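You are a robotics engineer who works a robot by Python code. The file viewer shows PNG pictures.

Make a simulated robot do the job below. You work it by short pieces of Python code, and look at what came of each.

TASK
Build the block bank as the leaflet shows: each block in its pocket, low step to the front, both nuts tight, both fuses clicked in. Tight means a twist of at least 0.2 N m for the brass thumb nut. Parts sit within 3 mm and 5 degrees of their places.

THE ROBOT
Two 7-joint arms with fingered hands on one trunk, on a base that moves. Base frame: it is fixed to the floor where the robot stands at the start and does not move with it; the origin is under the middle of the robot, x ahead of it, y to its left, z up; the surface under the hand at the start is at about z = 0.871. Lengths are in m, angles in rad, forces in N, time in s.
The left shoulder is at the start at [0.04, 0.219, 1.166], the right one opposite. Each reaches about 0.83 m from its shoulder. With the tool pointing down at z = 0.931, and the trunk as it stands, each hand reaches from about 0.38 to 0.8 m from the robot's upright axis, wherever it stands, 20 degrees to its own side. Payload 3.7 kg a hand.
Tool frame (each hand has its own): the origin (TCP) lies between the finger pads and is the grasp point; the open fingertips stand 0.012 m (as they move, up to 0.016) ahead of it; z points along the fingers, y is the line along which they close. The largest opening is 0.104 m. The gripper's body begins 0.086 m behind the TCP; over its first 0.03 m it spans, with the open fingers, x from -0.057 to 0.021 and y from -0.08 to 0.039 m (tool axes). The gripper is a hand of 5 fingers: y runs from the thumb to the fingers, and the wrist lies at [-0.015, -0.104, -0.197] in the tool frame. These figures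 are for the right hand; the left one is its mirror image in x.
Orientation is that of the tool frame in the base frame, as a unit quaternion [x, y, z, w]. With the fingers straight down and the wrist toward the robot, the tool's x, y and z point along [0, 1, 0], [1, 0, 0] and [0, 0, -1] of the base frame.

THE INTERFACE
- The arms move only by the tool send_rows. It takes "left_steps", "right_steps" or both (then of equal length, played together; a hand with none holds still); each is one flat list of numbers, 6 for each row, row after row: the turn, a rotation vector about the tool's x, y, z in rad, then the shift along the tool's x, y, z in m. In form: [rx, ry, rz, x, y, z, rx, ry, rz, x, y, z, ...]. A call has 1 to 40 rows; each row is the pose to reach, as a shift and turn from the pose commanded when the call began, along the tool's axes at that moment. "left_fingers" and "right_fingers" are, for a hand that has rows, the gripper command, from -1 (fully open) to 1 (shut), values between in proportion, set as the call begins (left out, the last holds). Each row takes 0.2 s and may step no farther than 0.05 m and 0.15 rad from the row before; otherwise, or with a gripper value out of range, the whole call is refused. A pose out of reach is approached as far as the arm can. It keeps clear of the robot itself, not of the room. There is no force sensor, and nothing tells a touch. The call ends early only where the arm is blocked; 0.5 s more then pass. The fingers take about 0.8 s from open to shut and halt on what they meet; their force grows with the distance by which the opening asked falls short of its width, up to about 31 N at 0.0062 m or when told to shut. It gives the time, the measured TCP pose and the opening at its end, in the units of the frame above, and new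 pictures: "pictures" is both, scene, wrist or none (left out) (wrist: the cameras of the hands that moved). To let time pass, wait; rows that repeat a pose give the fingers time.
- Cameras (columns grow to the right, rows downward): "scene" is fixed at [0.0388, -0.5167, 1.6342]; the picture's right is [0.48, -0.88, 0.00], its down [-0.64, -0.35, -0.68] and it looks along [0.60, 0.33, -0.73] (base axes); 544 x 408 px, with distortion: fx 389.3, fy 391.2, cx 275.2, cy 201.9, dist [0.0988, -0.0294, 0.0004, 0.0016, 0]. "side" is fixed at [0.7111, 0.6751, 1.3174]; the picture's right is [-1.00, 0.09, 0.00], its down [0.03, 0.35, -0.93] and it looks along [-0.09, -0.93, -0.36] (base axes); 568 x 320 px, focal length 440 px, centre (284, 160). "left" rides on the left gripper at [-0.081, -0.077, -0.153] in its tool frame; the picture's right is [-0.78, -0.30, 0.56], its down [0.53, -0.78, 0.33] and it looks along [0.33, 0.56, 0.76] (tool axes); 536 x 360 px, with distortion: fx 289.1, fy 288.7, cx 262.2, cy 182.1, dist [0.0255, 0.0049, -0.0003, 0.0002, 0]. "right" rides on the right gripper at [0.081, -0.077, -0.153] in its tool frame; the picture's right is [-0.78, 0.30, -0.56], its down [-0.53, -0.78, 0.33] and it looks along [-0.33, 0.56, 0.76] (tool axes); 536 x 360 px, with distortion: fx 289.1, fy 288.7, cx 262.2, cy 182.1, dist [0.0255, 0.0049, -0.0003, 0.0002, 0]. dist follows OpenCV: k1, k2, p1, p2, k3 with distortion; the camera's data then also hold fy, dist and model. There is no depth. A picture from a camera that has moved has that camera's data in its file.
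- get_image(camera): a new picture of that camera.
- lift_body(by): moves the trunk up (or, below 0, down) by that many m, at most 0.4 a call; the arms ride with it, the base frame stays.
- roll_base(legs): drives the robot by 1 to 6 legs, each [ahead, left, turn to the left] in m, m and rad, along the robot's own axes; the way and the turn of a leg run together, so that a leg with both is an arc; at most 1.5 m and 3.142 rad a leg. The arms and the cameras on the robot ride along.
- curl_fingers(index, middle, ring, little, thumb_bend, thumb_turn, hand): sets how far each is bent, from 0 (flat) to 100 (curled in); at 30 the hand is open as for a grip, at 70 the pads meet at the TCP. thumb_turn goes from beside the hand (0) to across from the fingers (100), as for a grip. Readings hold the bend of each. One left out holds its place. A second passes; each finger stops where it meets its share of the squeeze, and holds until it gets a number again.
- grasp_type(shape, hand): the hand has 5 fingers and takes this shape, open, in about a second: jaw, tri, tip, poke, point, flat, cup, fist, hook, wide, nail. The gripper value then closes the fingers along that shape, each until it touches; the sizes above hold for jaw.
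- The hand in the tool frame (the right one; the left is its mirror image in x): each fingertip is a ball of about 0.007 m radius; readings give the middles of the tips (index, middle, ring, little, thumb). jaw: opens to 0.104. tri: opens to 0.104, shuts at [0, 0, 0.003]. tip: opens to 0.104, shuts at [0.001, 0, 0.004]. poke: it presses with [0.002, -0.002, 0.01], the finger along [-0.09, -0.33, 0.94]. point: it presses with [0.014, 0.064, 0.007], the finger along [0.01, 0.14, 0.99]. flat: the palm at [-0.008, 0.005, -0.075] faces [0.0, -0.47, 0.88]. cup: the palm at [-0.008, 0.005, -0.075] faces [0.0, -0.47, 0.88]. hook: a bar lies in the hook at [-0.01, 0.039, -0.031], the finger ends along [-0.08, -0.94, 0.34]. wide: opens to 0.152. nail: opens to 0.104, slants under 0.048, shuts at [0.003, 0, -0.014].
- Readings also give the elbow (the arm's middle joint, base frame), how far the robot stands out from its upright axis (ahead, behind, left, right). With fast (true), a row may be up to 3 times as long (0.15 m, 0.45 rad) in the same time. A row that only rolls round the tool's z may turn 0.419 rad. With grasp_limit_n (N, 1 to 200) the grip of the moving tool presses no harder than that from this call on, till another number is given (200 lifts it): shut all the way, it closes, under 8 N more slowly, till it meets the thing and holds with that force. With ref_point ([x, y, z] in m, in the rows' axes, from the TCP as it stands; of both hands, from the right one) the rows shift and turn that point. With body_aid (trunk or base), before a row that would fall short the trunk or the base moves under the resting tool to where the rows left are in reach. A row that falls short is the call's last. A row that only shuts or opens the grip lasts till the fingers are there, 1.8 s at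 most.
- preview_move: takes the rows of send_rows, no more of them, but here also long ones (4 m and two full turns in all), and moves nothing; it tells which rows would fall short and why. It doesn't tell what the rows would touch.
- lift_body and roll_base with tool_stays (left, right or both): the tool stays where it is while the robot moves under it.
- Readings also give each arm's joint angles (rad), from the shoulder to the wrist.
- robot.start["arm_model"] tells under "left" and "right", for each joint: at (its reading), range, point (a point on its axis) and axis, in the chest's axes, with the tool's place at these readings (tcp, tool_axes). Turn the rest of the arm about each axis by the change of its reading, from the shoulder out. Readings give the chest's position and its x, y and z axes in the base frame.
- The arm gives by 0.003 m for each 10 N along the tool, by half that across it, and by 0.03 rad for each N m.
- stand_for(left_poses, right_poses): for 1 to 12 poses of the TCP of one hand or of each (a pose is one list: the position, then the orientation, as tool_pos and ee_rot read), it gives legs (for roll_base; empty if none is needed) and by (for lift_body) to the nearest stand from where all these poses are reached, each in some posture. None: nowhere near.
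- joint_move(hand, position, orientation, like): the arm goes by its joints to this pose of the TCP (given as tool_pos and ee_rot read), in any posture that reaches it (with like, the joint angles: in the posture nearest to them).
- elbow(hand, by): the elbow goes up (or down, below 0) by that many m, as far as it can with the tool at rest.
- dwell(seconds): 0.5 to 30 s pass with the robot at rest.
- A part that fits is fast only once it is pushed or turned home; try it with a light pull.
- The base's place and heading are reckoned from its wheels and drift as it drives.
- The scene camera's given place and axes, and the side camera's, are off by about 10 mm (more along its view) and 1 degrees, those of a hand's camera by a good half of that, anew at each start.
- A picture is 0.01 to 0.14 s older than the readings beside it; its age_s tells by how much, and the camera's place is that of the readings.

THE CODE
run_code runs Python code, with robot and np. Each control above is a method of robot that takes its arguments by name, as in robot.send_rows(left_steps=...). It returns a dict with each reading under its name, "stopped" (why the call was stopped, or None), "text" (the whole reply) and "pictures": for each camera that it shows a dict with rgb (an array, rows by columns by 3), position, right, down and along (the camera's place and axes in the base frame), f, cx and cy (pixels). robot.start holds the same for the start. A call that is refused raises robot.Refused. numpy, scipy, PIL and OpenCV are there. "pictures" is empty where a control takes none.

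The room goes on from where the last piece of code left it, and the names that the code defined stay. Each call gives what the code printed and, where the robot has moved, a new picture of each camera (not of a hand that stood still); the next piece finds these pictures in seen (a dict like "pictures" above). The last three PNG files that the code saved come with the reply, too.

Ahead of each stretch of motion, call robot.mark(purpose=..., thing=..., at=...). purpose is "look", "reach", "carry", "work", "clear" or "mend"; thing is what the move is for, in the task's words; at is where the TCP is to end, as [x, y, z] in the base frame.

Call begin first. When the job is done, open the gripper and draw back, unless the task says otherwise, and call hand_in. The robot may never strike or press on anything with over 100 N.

Request:
begin()

```text
The code runs in /workdir/runs/start0.
t: 0.0
left_tool_pos: [0.56, 0.0341, 1.1122]
left_ee_rot: [0.707, 0.707, 0.001, 0.0]
left_finger_gap: 0.1036
left_shape: jaw
left_bend: [30.0, 30.0, 30.0, 30.0, 30.0, 97.0]
left_fingertips: [[-0.006, 0.0589, 0.0024], [0.0104, 0.0592, 0.0039], [0.0281, 0.0602, 0.0], [0.0432, 0.057, -0.0193], [0.0002, -0.0588, 0.0017]]
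left_joint angles: [1.581, 0.286, -1.098, 1.529, 0.939, -1.765, 1.03]
left_elbow: [0.3513, 0.2904, 1.1791]
right_tool_pos: [0.4616, -0.3837, 1.1569]
right_ee_rot: [0.707, 0.707, -0.001, 0.0]
right_finger_gap: 0.1037
right_shape: jaw
right_bend: [30.0, 30.0, 30.0, 30.0, 30.0, 97.0]
right_fingertips: [[0.0061, 0.0576, 0.003], [-0.0106, 0.0596, 0.0031], [-0.0282, 0.0593, 0.0], [-0.0424, 0.0576, -0.0186], [0.0005, -0.0591, 0.0022]]
right_joint angles: [1.389, 1.19, -0.66, 1.812, -1.815, 1.749, -2.677]
right_elbow: [0.1689, -0.5098, 1.1547]
trunk travel left (down, up): [-0.402, 0.069]
robot x, y, heading: [0.0021, 0.0003, 0.002]
stands out: [0.636, 0.342, 0.363, 0.585]
chest position: [0.0029, -0.0019, 1.1657]
chest axes: [[1.0, 0.0, -0.0024], [0.0, 1.0, 0.0016], [0.0024, -0.0016, 1.0]]
at 0 s; pictures: scene, right, left, side
```

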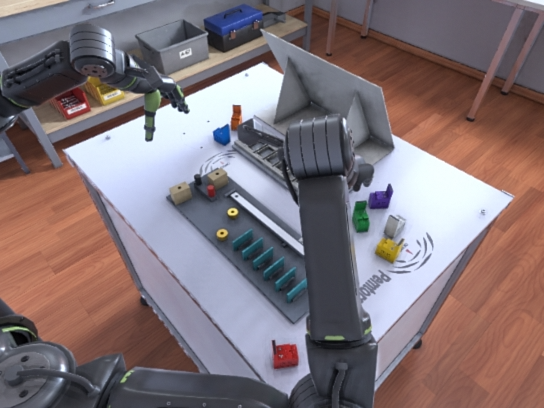

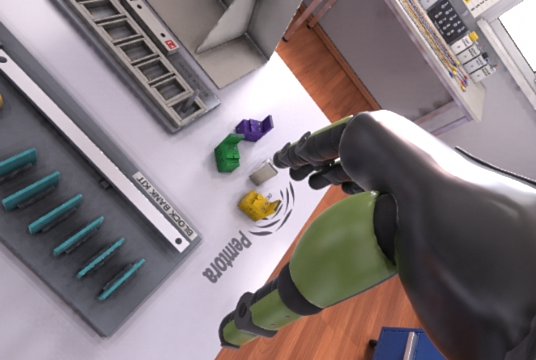

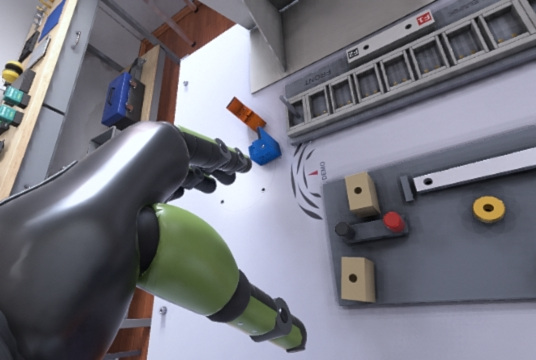

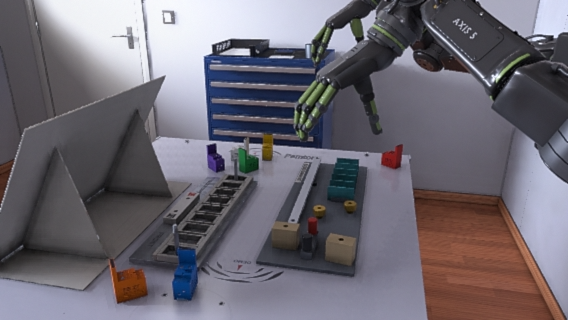

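```python
import cv2, numpy as np
from PIL import Image
print(robot.start.keys())
for k,v in robot.start['pictures'].items():
    print(k, {a:(b if a!='rgb' else b.shape) for a,b in v.items()})
def save(pic,name,s=2,crop=None):
    im=pic['rgb'] if isinstance(pic,dict) else pic
    if crop: im=im[crop[1]:crop[3],crop[0]:crop[2]]
    im=cv2.resize(np.ascontiguousarray(im),None,fx=s,fy=s,interpolation=cv2.INTER_CUBIC)
    Image.fromarray(im).save(name)
P0=robot.start['pictures']
save(P0['scene'],'a.png',3)
save(P0['side'],'b.png',3)
save(P0['left'],'c.png',3)
print(robot.start['arm_model'])
print(robot.start['text'])
```

```text
dict_keys(['stopped', 'text', 't', 'left_tool_pos', 'left_ee_rot', 'left_finger_gap', 'left_shape', 'left_bend', 'left_fingertips', 'left_joint angles', 'left_elbow', 'right_tool_pos', 'right_ee_rot', 'right_finger_gap', 'right_shape', 'right_bend', 'right_fingertips', 'right_joint angles', 'right_elbow', 'trunk travel left (down, up)', 'robot x, y, heading', 'stands out', 'chest position', 'chest axes', 'pictures', 'arm_model'])
scene {'position': array([ 0.0388, -0.5167,  1.6342]), 'right': array([ 0.4813, -0.8765,  0.    ]), 'down': array([-0.6429, -0.353 , -0.6797]), 'along': array([ 0.5958,  0.3272, -0.7335]), 'f': 389.3, 'cx': 275.2, 'cy': 201.9, 'fy': 391.2, 'dist': array([ 0.0988, -0.0294,  0.0004,  0.0016,  0.    ]), 'model': 'radial', 'age_s': 0.108, 'rgb': (408, 544, 3)}
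right {'position': array([ 0.3864, -0.3028,  1.3101]), 'right': array([ 0.2969, -0.7762,  0.5563]), 'down': array([-0.7776, -0.5346, -0.3309]), 'along': array([ 0.5543, -0.3344, -0.7622]), 'f': 289.1, 'cx': 262.2, 'cy': 182.1, 'fy': 288.7, 'dist': array([ 0.0255,  0.0049, -0.0003,  0.0002,  0.    ]), 'model': 'radial', 'age_s': 0.096, 'rgb': (360, 536, 3)}
left {'position': array([ 0.4846, -0.0467,  1.2667]), 'right': array([-0.2968, -0.7753, -0.5575]), 'down': array([-0.7775,  0.5352, -0.3302]), 'along': array([ 0.5543,  0.3354, -0.7618]), 'f': 289.1, 'cx': 262.2, 'cy': 182.1, 'fy': 288.7, 'dist': array([ 0.0255,  0.0049, -0.0003,  0.0002,  0.    ]), 'model': 'radial', 'age_s': 0.115, 'rgb': (360, 536, 3)}
side {'position': array([0.7111, 0.6751, 1.3174]), 'right': array([-0.9956,  0.0939,  0.    ]), 'down': array([ 0.0335,  0.3549, -0.9343]), 'along': array([-0.0878, -0.9302, -0.3565]), 'f': 439.6, 'cx': 284.0, 'cy': 160.0, 'age_s': 0.088, 'rgb': (320, 568, 3)}
{'left': {'at': [1.58057, 0.28588, -1.09764, 1.52856, 0.93951, -1.76418, 1.03044], 'range': [[-1.15192, 2.96706], [-0.40143, 2.56563], [-2.56563, 2.56563], [0.03491, 2.51327], [-2.86234, 2.86234], [-2.00713, 2.00713], [-3.00197, 3.00197]], 'point': [[0.0373, 0.1525, 0.0004], [0.0373, 0.221, 0.0003], [0.1286, 0.2479, 0.0014], [0.3465, 0.2934, 0.0131], [0.3922, 0.221, 0.056], [0.4491, 0.0536, 0.1476], [0.4823, 0.0535, 0.1038]], 'axis': [[0.0, -1.0, 0.0016], [-0.0121, 0.0016, 0.9999], [-0.9594, -0.2819, -0.0111], [0.1392, -0.4386, -0.8878], [-0.2857, 0.8406, -0.4601], [-0.6833, -0.5153, -0.5172], [-0.6045, 0.002, 0.7966]], 'slides': [False, False, False, False, False, False, False], 'tcp': [0.5542, 0.0382, -0.0492], 'tool_axes': [[0.0003, 1.0, -0.0022], [1.0, -0.0003, 0.0033], [0.0033, -0.0022, -1.0]]}, 'right': {'at':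 [1.38946, 1.19084, -0.65904, 1.8113, -1.81584, 1.74934, -2.67681], 'range': [[-1.15192, 2.96706], [-0.40143, 2.56563], [-2.56563, 2.56563], [0.03491, 2.51327], [-2.86234, 2.86234], [-2.00713, 2.00713], [-3.00197, 3.00197]], 'point': [[0.0373, -0.1487, 0.0009], [0.0373, -0.2172, 0.001], [0.072, -0.3056, -0.0051], [0.167, -0.5073, -0.0059], [0.233, -0.4827, 0.0591], [0.3512, -0.3946, 0.1929], [0.3844, -0.3947, 0.1491]], 'axis': [[0.0, -1.0, 0.0016], [-0.1781, -0.0016, -0.984], [0.365, -0.9288, -0.0645], [-0.6135, -0.292, 0.7337], [0.5932, 0.4429, 0.6723], [-0.3569, 0.8932, -0.2735], [0.6048, -0.0022, -0.7964]], 'slides': [False, False, False, False, False, False, False], 'tcp': [0.4563, -0.3801, -0.004], 'tool_axes': [[0.0, 1.0, -0.0027], [1.0, 0.0, 0.0038], [0.0038, -0.0027, -1.0]]}}
t: 0.0
left_tool_pos: [0.56, 0.0341, 1.1122]
left_ee_rot: [0.707, 0.707, 0.001, 0.0]
left_finger_gap: 0.1036
left_shape: jaw
left_bend: [30.0, 30.0, 30.0, 30.0, 30.0, 97.0]
left_fingertips: [[-0.006, 0.0589, 0.0024], [0.0104, 0.0592, 0.0039], [0.0281, 0.0602, 0.0], [0.0432, 0.057, -0.0193], [0.0002, -0.0588, 0.0017]]
left_joint angles: [1.581, 0.286, -1.098, 1.529, 0.939, -1.765, 1.03]
left_elbow: [0.3513, 0.2904, 1.1791]
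right_tool_pos: [0.4616, -0.3837, 1.1569]
right_ee_rot: [0.707, 0.707, -0.001, 0.0]
right_finger_gap: 0.1037
right_shape: jaw
right_bend: [30.0, 30.0, 30.0, 30.0, 30.0, 97.0]
right_fingertips: [[0.0061, 0.0576, 0.003], [-0.0106, 0.0596, 0.0031], [-0.0282, 0.0593, 0.0], [-0.0424, 0.0576, -0.0186], [0.0005, -0.0591, 0.0022]]
right_joint angles: [1.389, 1.19, -0.66, 1.812, -1.815, 1.749, -2.677]
right_elbow: [0.1689, -0.5098, 1.1547]
trunk travel left (down, up): [-0.402, 0.069]
robot x, y, heading: [0.0021, 0.0003, 0.002]
stands out: [0.636, 0.342, 0.363, 0.585]
chest position: [0.0029, -0.0019, 1.1657]
chest axes: [[1.0, 0.0, -0.0024], [0.0, 1.0, 0.0016], [0.0024, -0.0016, 1.0]]
at 0 s; pictures: a.png, b.png, c.png
```

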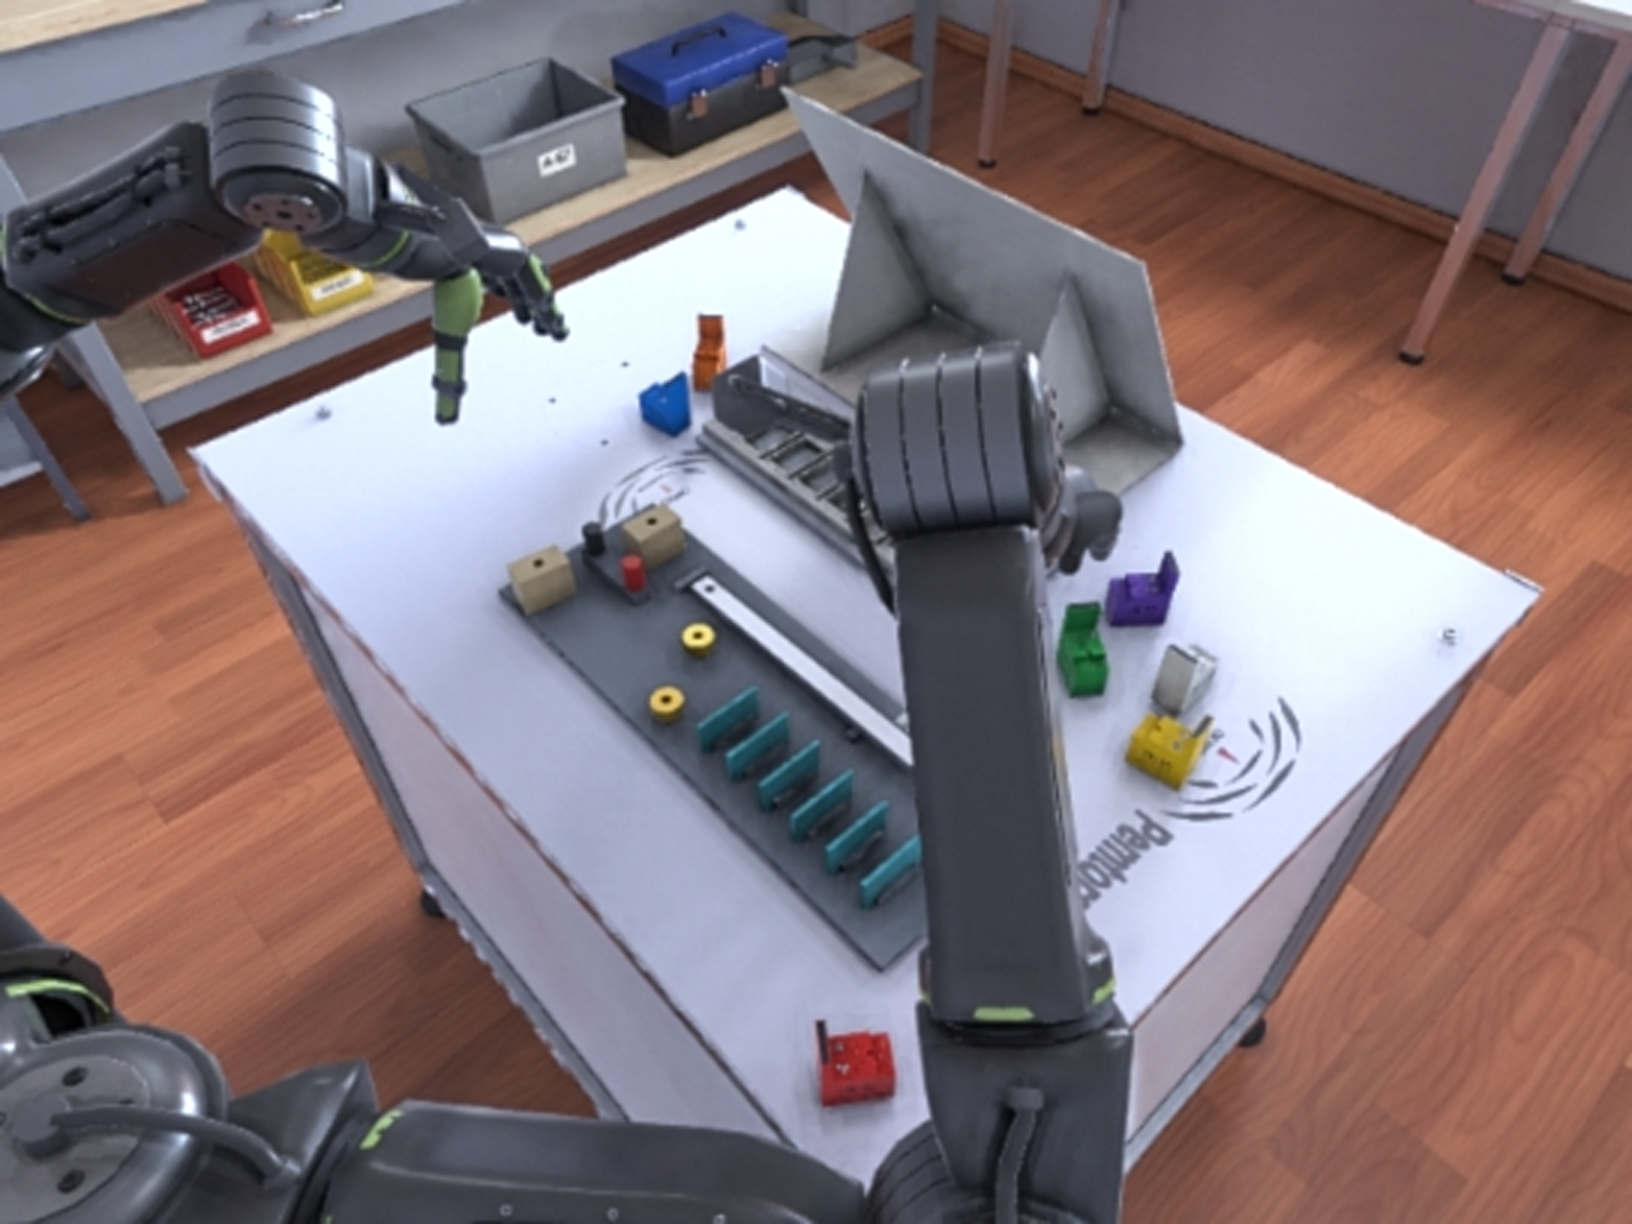

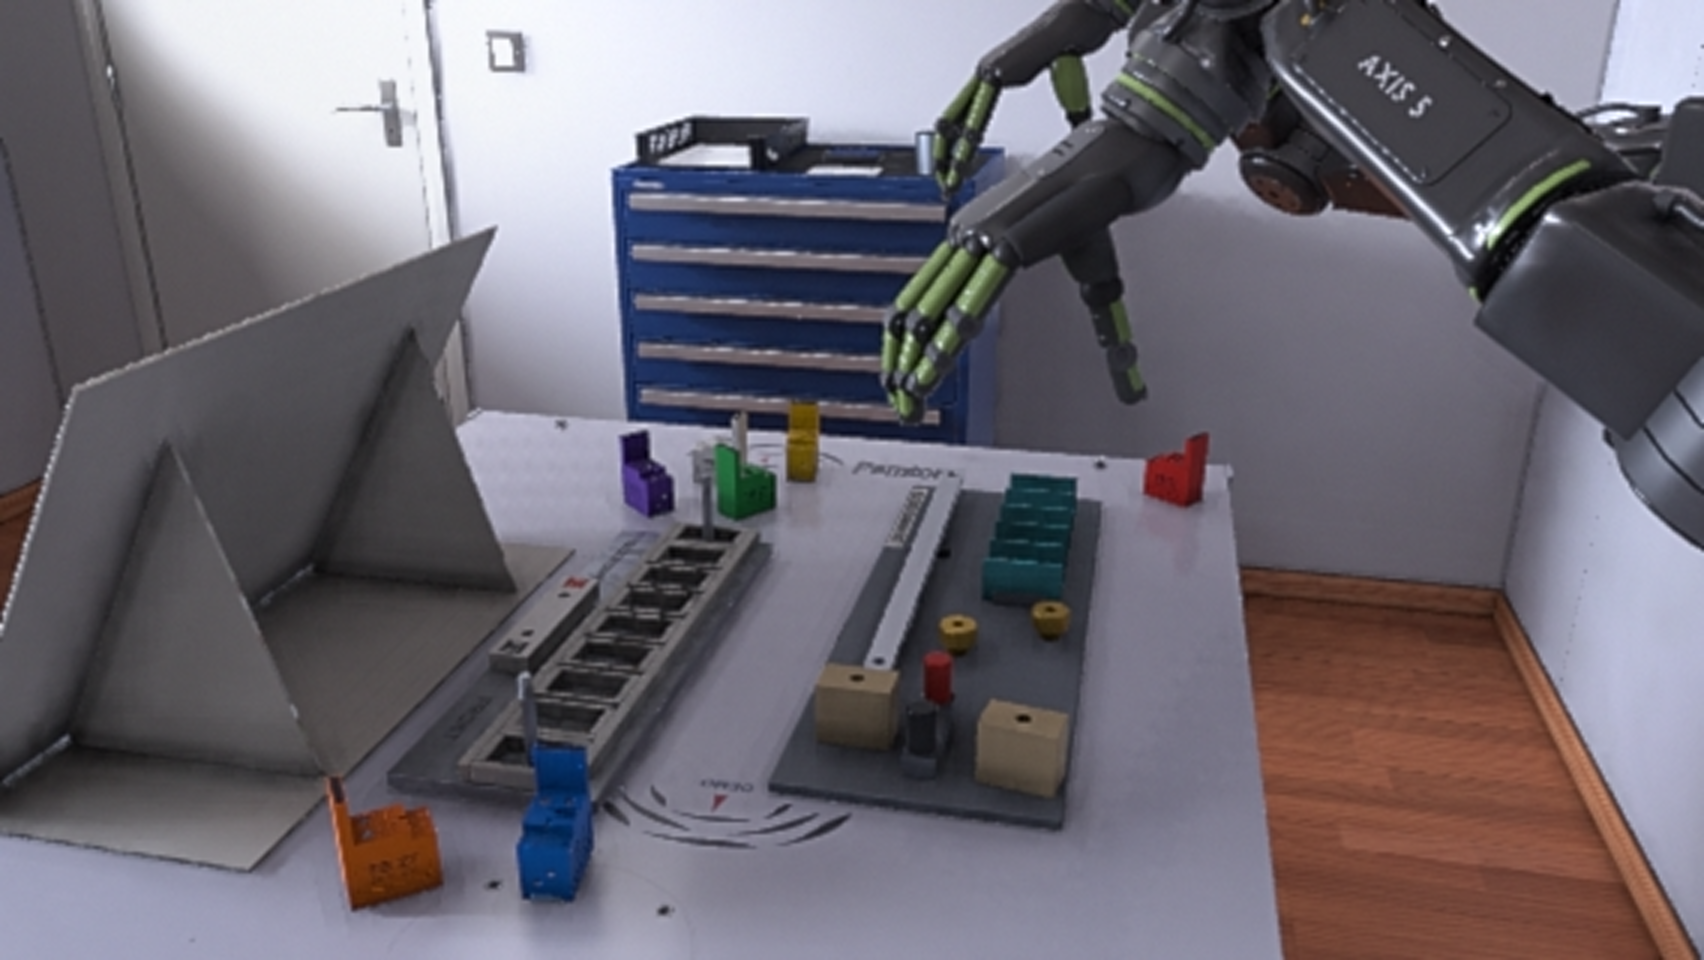

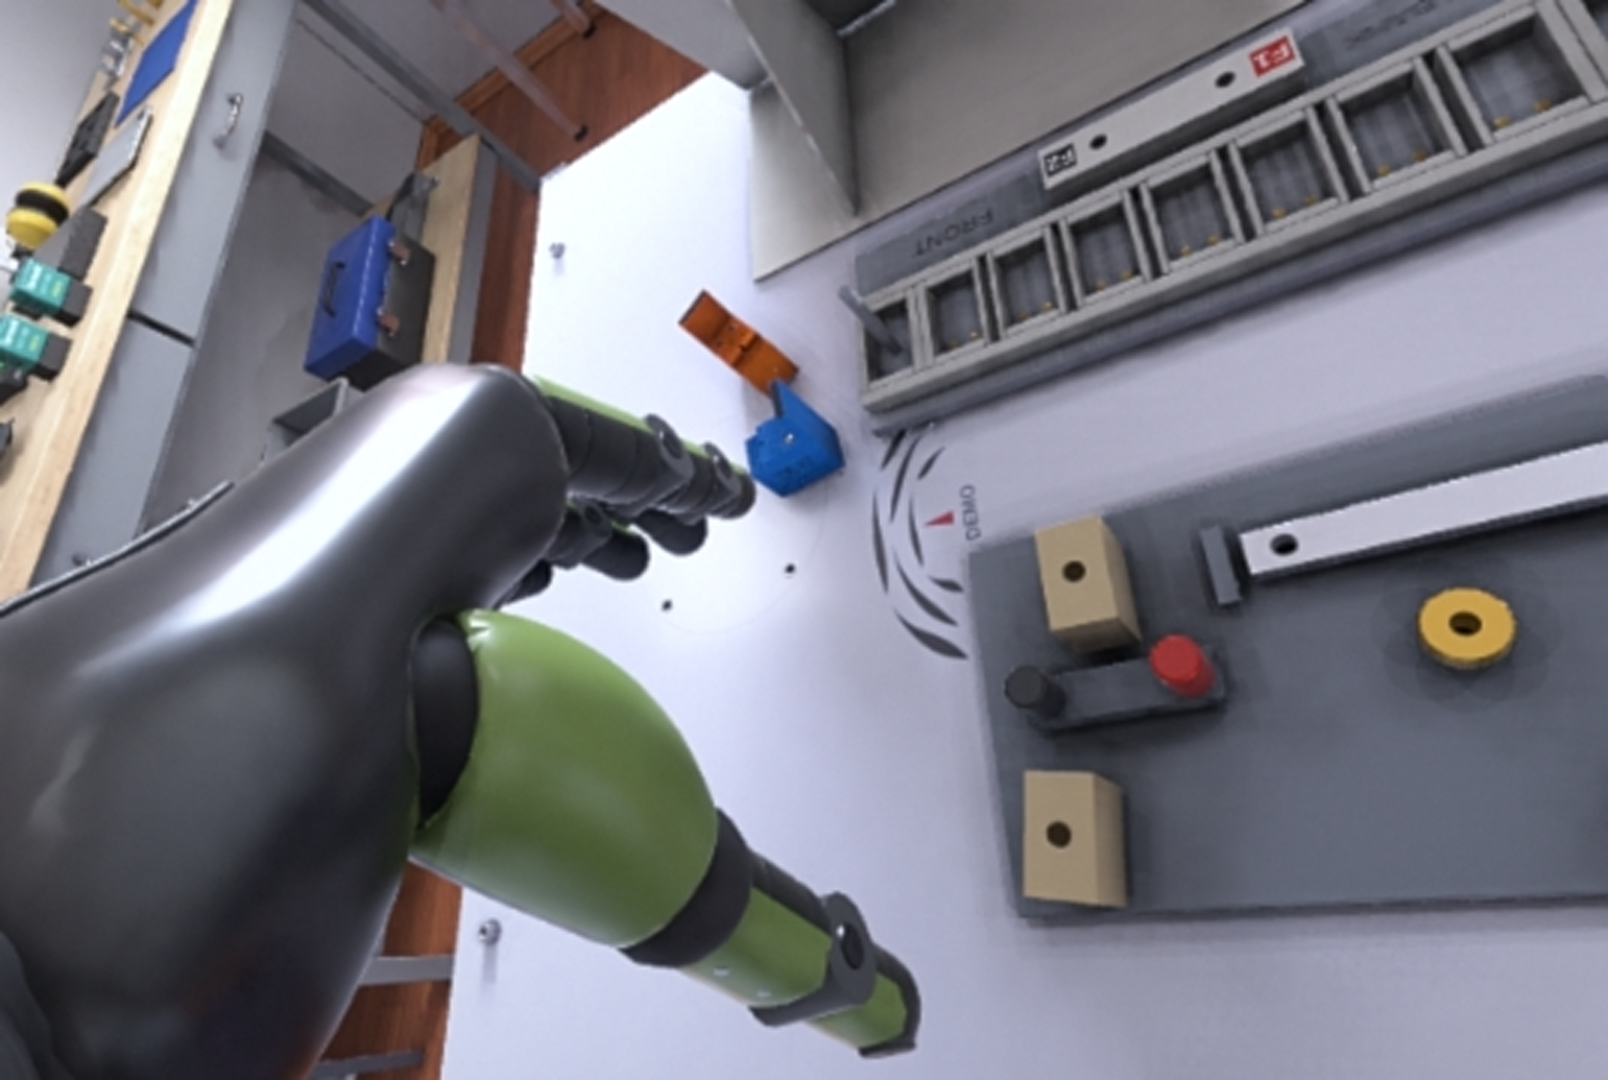

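```python
from scipy.spatial.transform import Rotation as Rot
np.set_printoptions(precision=4,suppress=True,linewidth=150)
def K(p): return np.array([[p['f'],0,p['cx']],[0,p.get('fy',p['f']),p['cy']],[0,0,1.]])
def D(p): return np.array(p.get('dist',np.zeros(5)),float)
def Rc(p): return np.stack([p['right'],p['down'],p['along']],1)
def ray(p,u,v):
    x=cv2.undistortPoints(np.array([[[u,v]]],float),K(p),D(p))[0,0]
    d=Rc(p)@np.array([x[0],x[1],1.]); return d/np.linalg.norm(d)
def onz(p,u,v,z=0.871):
    d=ray(p,u,v); o=np.array(p['position']); return o+d*(z-o[2])/d[2]
def proj(p,X):
    X=np.atleast_2d(np.array(X,float)); c=(X-p['position'])@Rc(p)
    return cv2.projectPoints(c,np.zeros(3),np.zeros(3),K(p),D(p))[0][:,0]
def tri(*obs):
    A=np.zeros((3,3));b=np.zeros(3)
    for p,u,v in obs:
        d=ray(p,u,v);M=np.eye(3)-np.outer(d,d);A+=M;b+=M@p['position']
    X=np.linalg.solve(A,b)
    return X,[float(np.linalg.norm(np.cross(X-p['position'],ray(p,u,v)))) for p,u,v in obs]
S=P0['scene'];Sd=P0['side'];L=P0['left'];R=P0['right']
for n,(u,v) in dict(c1=(192,452),c2=(790,187),c3=(1540,592),c4=(830,1190),standR=(1183,445),blue=(665,420),orange=(708,380),red=(855,1085),green=(1083,675),purple=(1138,610),white=(1182,695),yellow=(1163,765)).items():
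    print(n,onz(S,u/3,v/3))
print('stand top L',tri((S,783/3,88/3),(Sd,75/3,388/3)))
print('stand top R',tri((S,1143/3,263/3),(Sd,496/3,228/3)))
print('stand base',onz(Sd,248/3,868/3),onz(Sd,575/3,549/3),onz(L,757/3,280/3))
print('bank',onz(L,880/3,432/3),onz(L,856/3,258/3),onz(R,176,133),onz(R,221,101))
print('tray',onz(L,970/3,550/3),onz(L,1020/3,915/3),onz(R,108,337),onz(R,201,239))
save(R,'a.png',3)
```

```text
c1 [0.5382 0.4709 0.871 ]
c2 [1.2877 0.2226 0.871 ]
c3 [ 0.9726 -0.7137  0.871 ]
c4 [ 0.2426 -0.4074  0.871 ]
standR [ 1.0245 -0.3859  0.871 ]
blue [0.8079 0.0962 0.871 ]
orange [0.8872 0.094  0.871 ]
red [ 0.3035 -0.3925  0.871 ]
green [ 0.6936 -0.4037  0.871 ]
purple [ 0.7867 -0.4199  0.871 ]
white [ 0.7126 -0.4817  0.871 ]
yellow [ 0.6375 -0.4895  0.871 ]
stand top L (array([1.0108, 0.0632, 1.1391]), [0.0020782101729374426, 0.002078210172937471])
stand top R (array([ 0.8822, -0.337 ,  1.1388]), [0.002989401635335274, 0.002989401635335413])
stand base [0.9784 0.0608 0.871 ] [ 0.8466 -0.3505  0.871 ] [0.9798 0.0752 0.871 ]
bank [0.8023 0.0455 0.871 ] [0.9325 0.0078 0.871 ] [ 0.6876 -0.3094  0.871 ] [ 0.8146 -0.3464  0.871 ]
tray [0.7039 0.0314 0.871 ] [0.5396 0.0868 0.871 ] [ 0.3818 -0.3775  0.871 ] [ 0.5438 -0.4309  0.871 ]
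at 0 s; pictures: a.png
```

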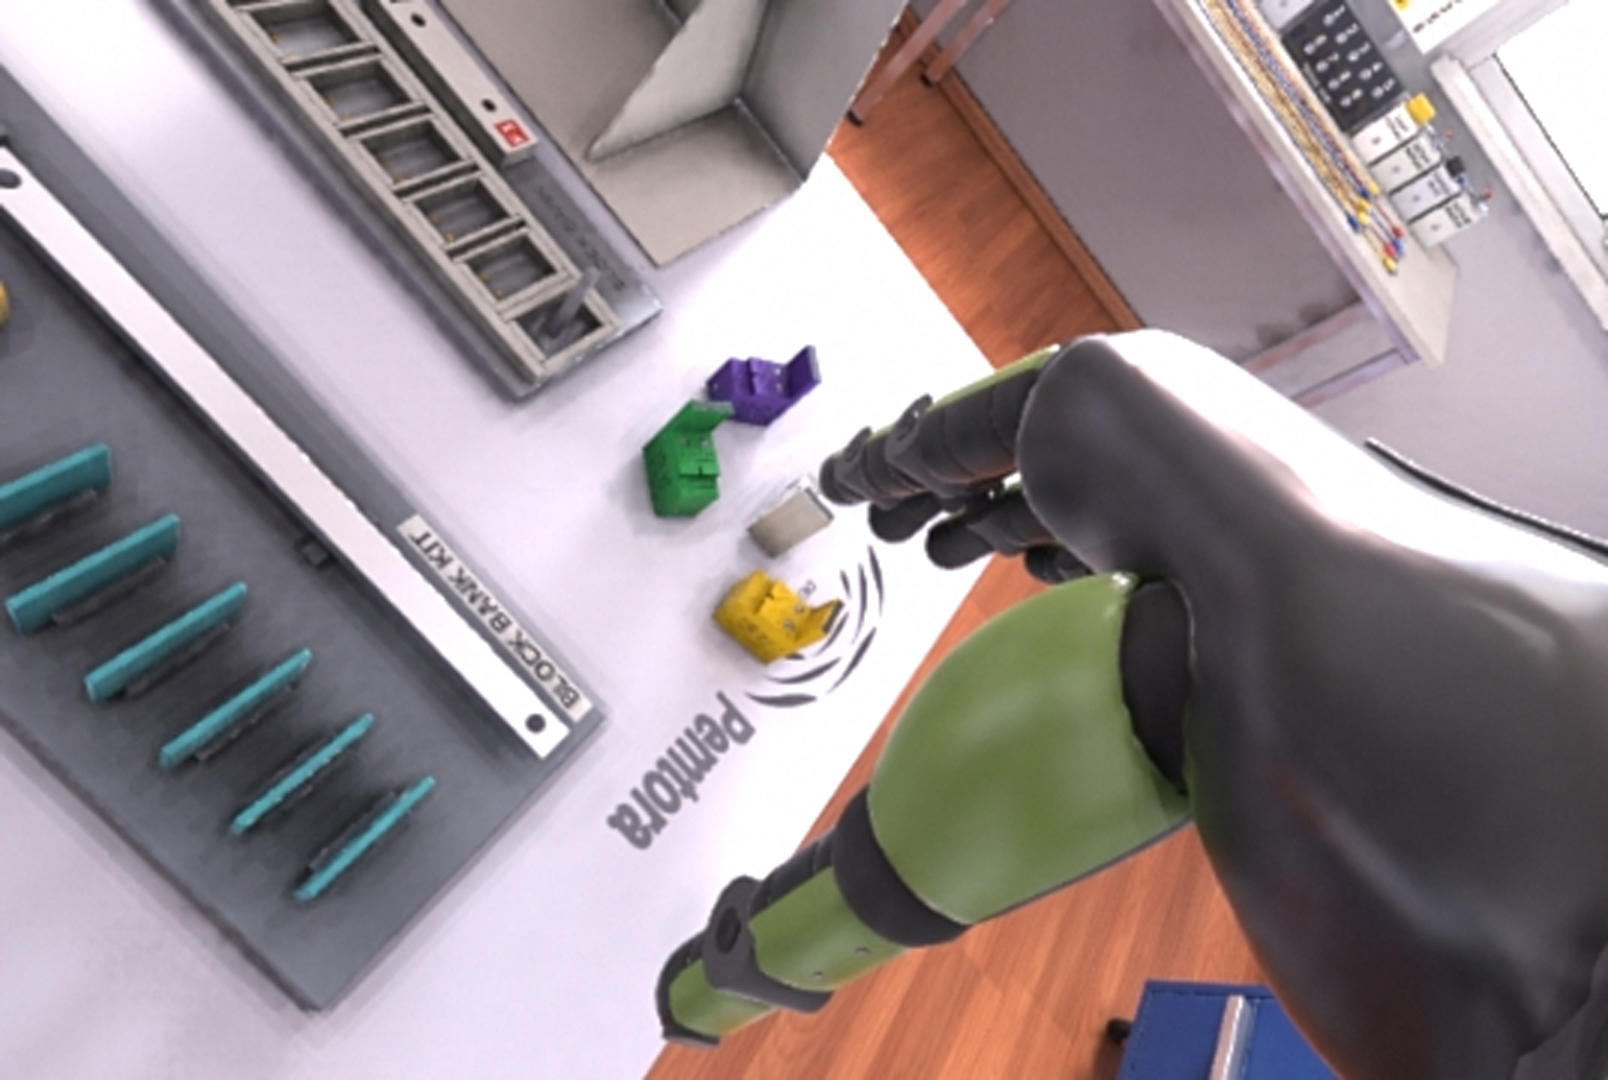

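```python
th=np.arctan2(0.2226-0.4709,1.2877-0.5382);print(np.degrees(th))
A_=np.array([np.cos(th),np.sin(th),0]);B_=np.array([-np.sin(th),np.cos(th),0])
def ab(X): return np.array([X@A_,X@B_,X[2]])
for n,(u,v) in dict(benchleg=(175,500),benchleg2=(925,150),stool=(80,515),tleg1=(1412,360),tleg2=(1515,280),tleg3=(988,165),tleg4=(1092,110),wall1=(1632,312),wall2=(945,50),wheel1=(432,915),wheel2=(1252,1045)).items():
    X=onz(S,u/3,v/3,0);print(n,X,ab(X))
for n,(u,v) in dict(corner=(1500,620),w1=(1250,595),w2=(1660,950),).items():
    X=onz(Sd,u/3,v/3,0);print(n,X,ab(X))
for n,(u,v) in dict(cabwheel=(1120,1035),wall=(1120,330),wall2=(920,50)).items():
    X=onz(R,u/3,v/3,0);print(n,X,ab(X))
for n,(u,v) in dict(c1=(192,452),c2=(790,187),c3=(1540,592)).items():
    print(n,ab(onz(S,u/3,v/3)))
# floor top-down maps
def ortho(p,z,a0,a1,b0,b1,res,Av=None,Bv=None):
    Av=A_ if Av is None else Av;Bv=B_ if Bv is None else Bv
    aa=np.arange(a1,a0,-res);bb=np.arange(b1,b0,-res)
    X=aa[:,None,None]*Av+bb[None,:,None]*Bv+np.array([0,0,z])
    Xf=X.reshape(-1,3);c=(Xf-p['position'])@Rc(p)
    x=c[:,0]/c[:,2];y=c[:,1]/c[:,2];r2=x*x+y*y;d=D(p)
    k=1+d[0]*r2+d[1]*r2*r2+d[4]*r2**3
    u=(x*k+2*d[2]*x*y+d[3]*(r2+2*x*x))*p['f']+p['cx'];v=(y*k+d[2]*(r2+2*y*y)+2*d[3]*x*y)*p.get('fy',p['f'])+p['cy']
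    bad=(c[:,2]<=0)|(r2>2.2);u[bad]=-10;v[bad]=-10
    return cv2.remap(np.ascontiguousarray(p['rgb']),u.reshape(X.shape[:2]).astype(np.float32),v.reshape(X.shape[:2]).astype(np.float32),cv2.INTER_CUBIC)
ims=[ortho(p,0,-1.2,3.5,-2.5,2.8,0.008) for p in (S,R,L,Sd)]
Image.fromarray(np.vstack([np.hstack(ims[:2]),np.hstack(ims[2:])])).save('a.png')
```

```text
-18.32938959208214
benchleg [0.9864 1.5082 0.    ] [0.462  1.7419 0.    ]
benchleg2 [3.0848 0.8265 0.    ] [2.6684 1.7547 0.    ]
stool [0.8673 1.6298 0.    ] [0.3107 1.8199 0.    ]
tleg1 [ 2.682  -0.5964  0.    ] [2.7335 0.2773 0.    ]
tleg2 [ 3.1274 -0.745   0.    ] [3.203  0.2763 0.    ]
tleg3 [3.0891 0.6293 0.    ] [2.7344 1.5688 0.    ]
tleg4 [ 3.5416  0.487  -0.    ] [ 3.2087  1.5761 -0.    ]
wall1 [ 3.0993 -0.9962  0.    ] [3.2553 0.029  0.    ]
wall2 [ 3.721   1.0603 -0.    ] [ 3.1987  2.1767 -0.    ]
wheel1 [0.5224 0.4293 0.    ] [0.3608 0.5718 0.    ]
wheel2 [ 0.925  -0.7056  0.    ] [ 1.1    -0.3789  0.    ]
corner [-0.9467 -1.7718  0.    ] [-0.3415 -1.9797  0.    ]
w1 [-0.448  -1.9446  0.    ] [ 0.1863 -1.9868  0.    ]
w2 [-0.5994 -0.7507  0.    ] [-0.3329 -0.9011  0.    ]
cabwheel [ 0.8024 -1.9541  0.    ] [ 1.3762 -1.6027  0.    ]
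wall [ 2.7988 -1.6994  0.    ] [ 3.1912 -0.733   0.    ]
wall2 [ 3.1702 -0.7021  0.    ] [3.2302 0.3305 0.    ]
c1 [0.3628 0.6163 0.871 ]
c2 [1.1524 0.6163 0.871 ]
c3 [ 1.1477 -0.3717  0.871 ]
at 0 s; pictures: a.png
```

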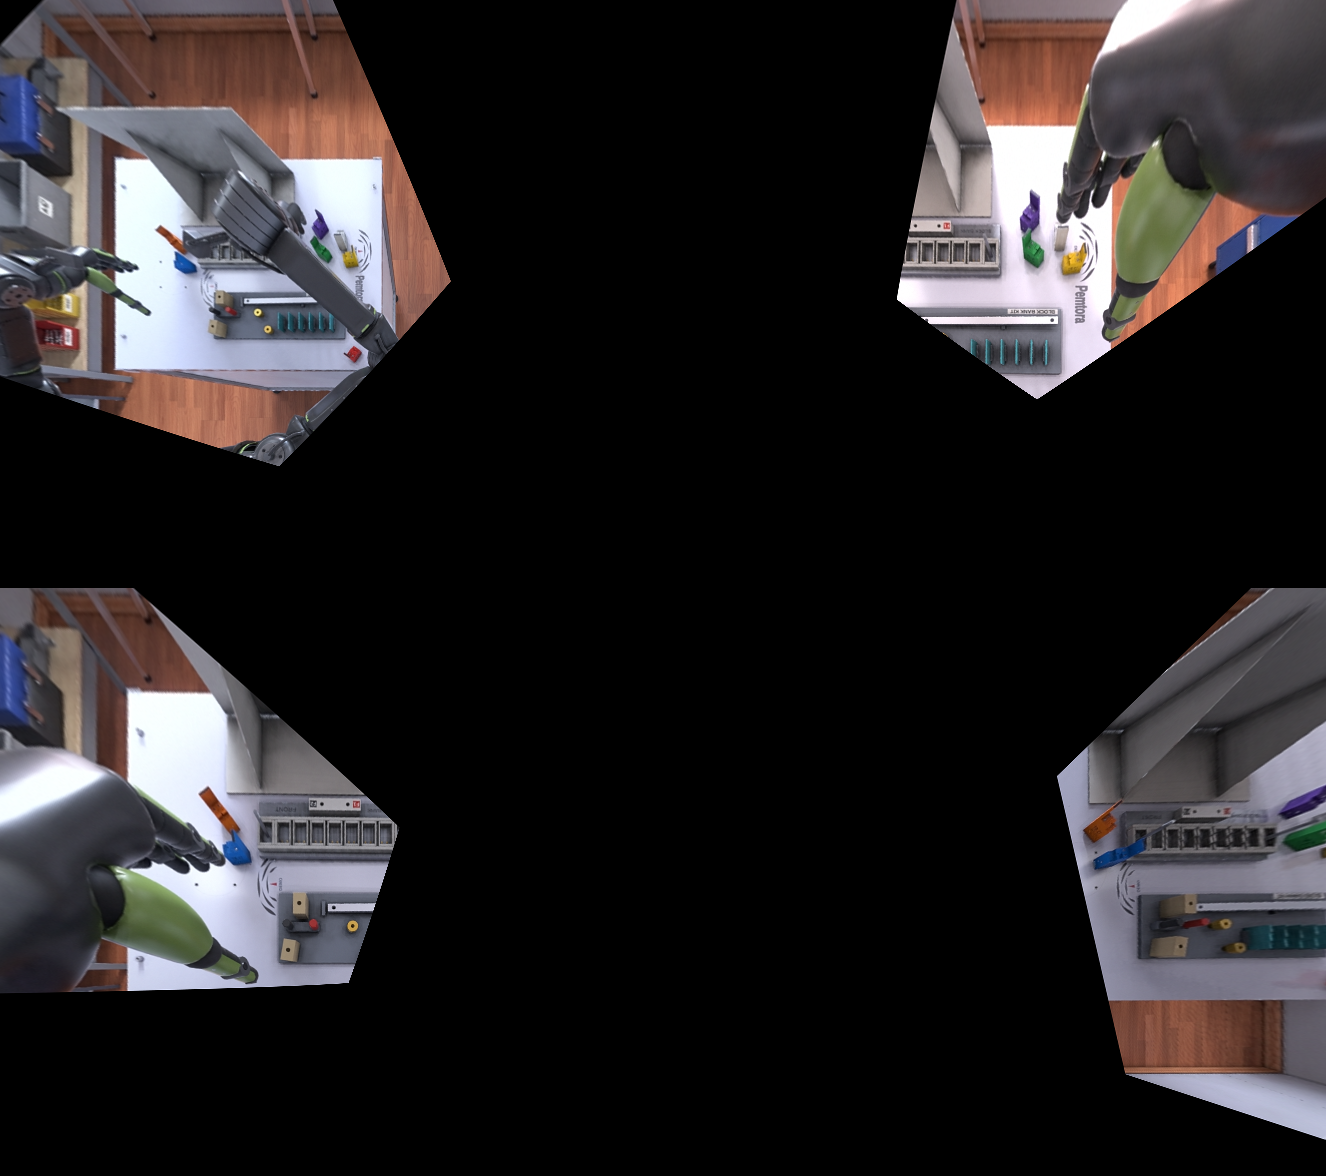

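```python
def AB(a,b,z): return a*A_+b*B_+np.array([0,0,z])
print('near edge by side cam',ab(onz(Sd,1232/3,520/3)),ab(onz(Sd,1280/3,955/3)))
# hand masks (polygon in 3x px)
mL=np.zeros((360,536),np.uint8)
cv2.fillPoly(mL,[(np.array([(0,600),(230,480),(400,365),(520,360),(680,420),(765,490),(710,560),(640,590),(560,620),(690,720),(740,820),(860,900),(925,990),(920,1080),(0,1080)])/3).astype(np.int32)],1)
mR=np.zeros((360,536),np.uint8)
cv2.fillPoly(mR,[(np.array([(1608,540),(1370,440),(1170,325),(1050,340),(900,400),(810,480),(870,545),(960,580),(1010,600),(880,720),(850,820),(720,880),(650,990),(650,1080),(1608,1080)])/3).astype(np.int32)],1)
g=np.array([AB(0.94+0.153*t,-0.047+0.42*s,1.139-0.264*t) for t in np.linspace(0,1,7) for s in np.linspace(0,1,9)])
def moved(p,a,b,hd,dz=0):
    Rz=Rot.from_euler('z',hd+th).as_matrix();q=dict(p)
    q['position']=Rz@p['position']+AB(a,b,dz)
    for k in('right','down','along'):q[k]=Rz@p[k]
    return q
res=[]
for nm,p,m in(('L',L,mL),('R',R,mR)):
  for a in np.arange(1.0,2.0,0.05):
    for b in np.arange(-1.0,0.5,0.05):
      if np.hypot(max(a-1.15,0),max(-0.372-b,0))<0.43: continue
      for hd in np.arange(80,220,5):
        q=moved(p,a,b,np.radians(hd))
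        if ((g-q['position'])@q['along']).min()<0.05: continue
        uv=proj(q,g);ok=(uv[:,0]>2)&(uv[:,0]<533)&(uv[:,1]>2)&(uv[:,1]<357)
        ui=uv.astype(int);vis=ok.copy();vis[ok]=m[ui[ok,1],ui[ok,0]]==0
        ar=cv2.contourArea(uv[[0,8,62,54]].astype(np.float32))
        res.append((vis.mean(),ar,nm,round(a,2),round(b,2),hd))
res.sort(key=lambda r:-r[0]**4*r[1])
for r in res[:15]:print(r)
for r in [r for r in res if r[4]<-0.3][:10]:print(r)
for r in [r for r in res if r[2]=='R'][:10]:print(r)
```

```text
near edge by side cam [ 0.3768 -0.2544  0.871 ] [0.3752 0.3117 0.871 ]
(np.float64(0.5079365079365079), 6952347.115519013, 'L', np.float64(1.6), np.float64(0.25), np.int64(200))
(np.float64(0.42857142857142855), 8446686.329591833, 'L', np.float64(1.65), np.float64(0.35), np.int64(210))
(np.float64(0.31746031746031744), 26060013.60698961, 'L', np.float64(1.65), np.float64(0.05), np.int64(190))
(np.float64(0.5079365079365079), 3303286.4928266667, 'L', np.float64(1.6), np.float64(0.2), np.int64(195))
(np.float64(0.31746031746031744), 20879666.57966021, 'L', np.float64(1.7), np.float64(0.25), np.int64(205))
(np.float64(0.3968253968253968), 8471000.450176682, 'L', np.float64(1.65), np.float64(0.15), np.int64(195))
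(np.float64(0.31746031746031744), 20595055.097809803, 'L', np.float64(1.7), np.float64(0.1), np.int64(195))
(np.float64(0.4603174603174603), 4171202.226388187, 'L', np.float64(1.65), np.float64(0.3), np.int64(205))
(np.float64(0.5396825396825397), 1759466.9738303204, 'L', np.float64(1.6), np.float64(0.45), np.int64(215))
(np.float64(0.5714285714285714), 1338969.6514051748, 'L', np.float64(1.6), np.float64(0.4), np.int64(210))
(np.float64(0.23809523809523808), 43820622.32193968, 'L', np.float64(1.65), np.float64(-0.05), np.int64(185))
(np.float64(0.38095238095238093), 6636988.806460825, 'L', np.float64(1.7), np.float64(0.2), np.int64(200))
(np.float64(0.23809523809523808), 41932286.937301084, 'L', np.float64(1.7), np.float64(0.0), np.int64(190))
(np.float64(0.49206349206349204), 2161597.5088911643, 'L', np.float64(1.65), np.float64(0.25), np.int64(200))
(np.float64(0.3492063492063492), 8431907.896190196, 'L', np.float64(1.7), np.float64(0.4), np.int64(215))
(np.float64(0.7619047619047619), 75413.55399276371, 'R', np.float64(1.6), np.float64(-0.35), np.int64(165))
(np.float64(0.746031746031746), 61441.14257062349, 'R', np.float64(1.6), np.float64(-0.4), np.int64(165))
(np.float64(0.7142857142857143), 72027.05387096235, 'R', np.float64(1.6), np.float64(-0.4), np.int64(160))
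(np.float64(0.7142857142857143), 65404.227274329256, 'R', np.float64(1.6), np.float64(-0.35), np.int64(170))
(np.float64(0.6984126984126984), 70539.28138957606, 'R', np.float64(1.65), np.float64(-0.35), np.int64(165))
(np.float64(0.6507936507936508), 92060.606958544, 'R', np.float64(1.6), np.float64(-0.35), np.int64(160))
(np.float64(0.7142857142857143), 60837.86441811471, 'R', np.float64(1.65), np.float64(-0.35), np.int64(170))
(np.float64(0.7142857142857143), 58201.97607489998, 'R', np.float64(1.6), np.float64(-0.45), np.int64(160))
(np.float64(1.0), 14742.891575854057, 'L', np.float64(1.0), np.float64(-0.9), np.int64(80))
(np.float64(0.8571428571428571), 27051.79645951459, 'L', np.float64(1.25), np.float64(-0.8), np.int64(95))
(np.float64(0.746031746031746), 91895.47966963824, 'R', np.float64(1.65), np.float64(0.25), np.int64(215))
(np.float64(0.7142857142857143), 109140.1042737356, 'R', np.float64(1.65), np.float64(0.05), np.int64(195))
(np.float64(0.7301587301587301), 96335.47080516847, 'R', np.float64(1.65), np.float64(0.1), np.int64(205))
(np.float64(0.7142857142857143), 103581.83464555381, 'R', np.float64(1.6), np.float64(-0.2), np.int64(175))
(np.float64(0.7619047619047619), 79474.32203670577, 'R', np.float64(1.6), np.float64(-0.3), np.int64(170))
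(np.float64(0.7619047619047619), 78695.67009626224, 'R', np.float64(1.7), np.float64(0.25), np.int64(215))
(np.float64(0.746031746031746), 83149.14616843569, 'R', np.float64(1.7), np.float64(-0.1), np.int64(185))
(np.float64(0.7619047619047619), 75413.55399276371, 'R', np.float64(1.6), np.float64(-0.35), np.int64(165))
(np.float64(0.7301587301587301), 89218.35586976222, 'R', np.float64(1.7), np.float64(0.1), np.int64(200))
(np.float64(0.7142857142857143), 97222.2292437909, 'R', np.float64(1.65), np.float64(0.0), np.int64(195))
at 0 s; pictures: none, as the robot has not moved
```

```python
robot.mark(purpose="look",thing="leaflet",at=[1.1,-0.4,1.15])
d=-0.8*B_
r=robot.roll_base(legs=[[float(d[0]),float(d[1]),0.0]])
print(r['text'])
```

```text
t: 8.4
left_tool_pos: [0.338, -0.6009, 1.1124]
left_ee_rot: [0.711, 0.703, 0.001, -0.001]
left_finger_gap: 0.1036
left_shape: jaw
left_bend: [30.0, 30.0, 30.0, 30.0, 30.0, 97.0]
left_fingertips: [[-0.006, 0.0589, 0.0024], [0.0104, 0.0592, 0.0039], [0.0281, 0.0602, 0.0], [0.0432, 0.057, -0.0193], [0.0002, -0.0588, 0.0017]]
left_joint angles: [1.581, 0.286, -1.098, 1.527, 0.941, -1.766, 1.03]
left_elbow: [0.1307, -0.3414, 1.1764]
right_tool_pos: [0.2344, -1.0183, 1.1573]
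right_ee_rot: [0.712, 0.703, 0.0, -0.002]
right_finger_gap: 0.1037
right_shape: jaw
right_bend: [30.0, 30.0, 30.0, 30.0, 30.0, 97.0]
right_fingertips: [[0.0061, 0.0576, 0.003], [-0.0106, 0.0596, 0.0031], [-0.0282, 0.0593, 0.0], [-0.0424, 0.0576, -0.0186], [0.0005, -0.0591, 0.0022]]
right_joint angles: [1.389, 1.19, -0.66, 1.808, -1.815, 1.751, -2.677]
right_elbow: [-0.0594, -1.1411, 1.1581]
trunk travel left (down, up): [-0.402, 0.069]
robot x, y, heading: [-0.2181, -0.6299, -0.012]
stands out: [0.635, 0.342, 0.363, 0.584]
chest position: [-0.2191, -0.6313, 1.1649]
chest axes: [[0.9999, -0.0119, -0.0023], [0.0119, 0.9999, 0.0016], [0.0023, -0.0017, 1.0]]
stopped in leg 1: the robot was blocked (the scanner: something stands in the base's way); the commanded pose is now the measured one
at 8 s; pictures: scene, right, left, side
```

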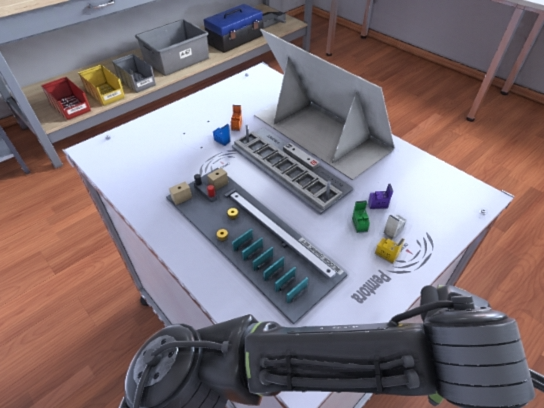

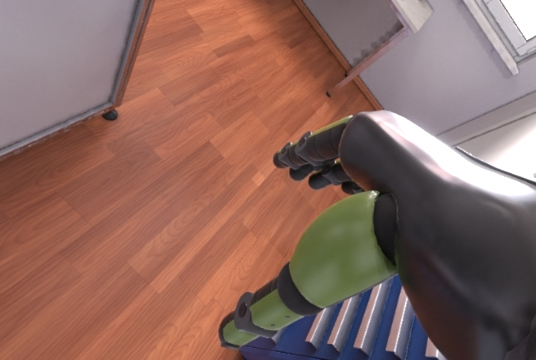

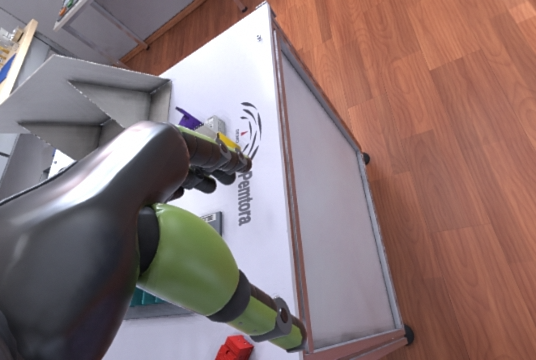

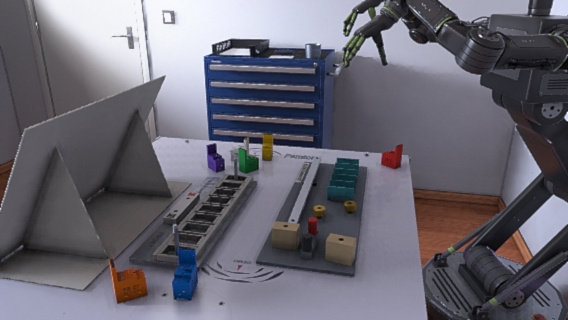

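```python
P1=dict(seen)
save(P1['side'],'a.png',5,(368,100,568,320))
save(P1['scene'],'b.png',5,(150,90,440,330))
save(P1['right'],'c.png',2)
print(ab(np.array([-0.2181,-0.6299,0])))
for u,v in[(240,352),(300,318),(275,360)]:print(ab(onz(P1['right'],u,v,0)))
print(ab(onz(P1['right'],110,120,0)),ab(onz(P1['left'],410,340,0)),ab(onz(P1['left'],368,160,0)))
print(ab(onz(P1['left'],268,2)),ab(onz(P1['left'],305,350)))
```

```text
[-0.0089 -0.6665  0.    ]
[ 0.7764 -1.5389  0.    ]
[ 1.1047 -1.7398  0.    ]
[ 0.8614 -1.7183  0.    ]
[ 1.0895 -0.3728  0.    ] [ 0.3744 -0.3391  0.    ] [ 1.1049 -0.3437  0.    ]
[ 1.1421 -0.356   0.871 ] [ 0.4237 -0.3652  0.871 ]
at 8 s; pictures: a.png, b.png, c.png
```

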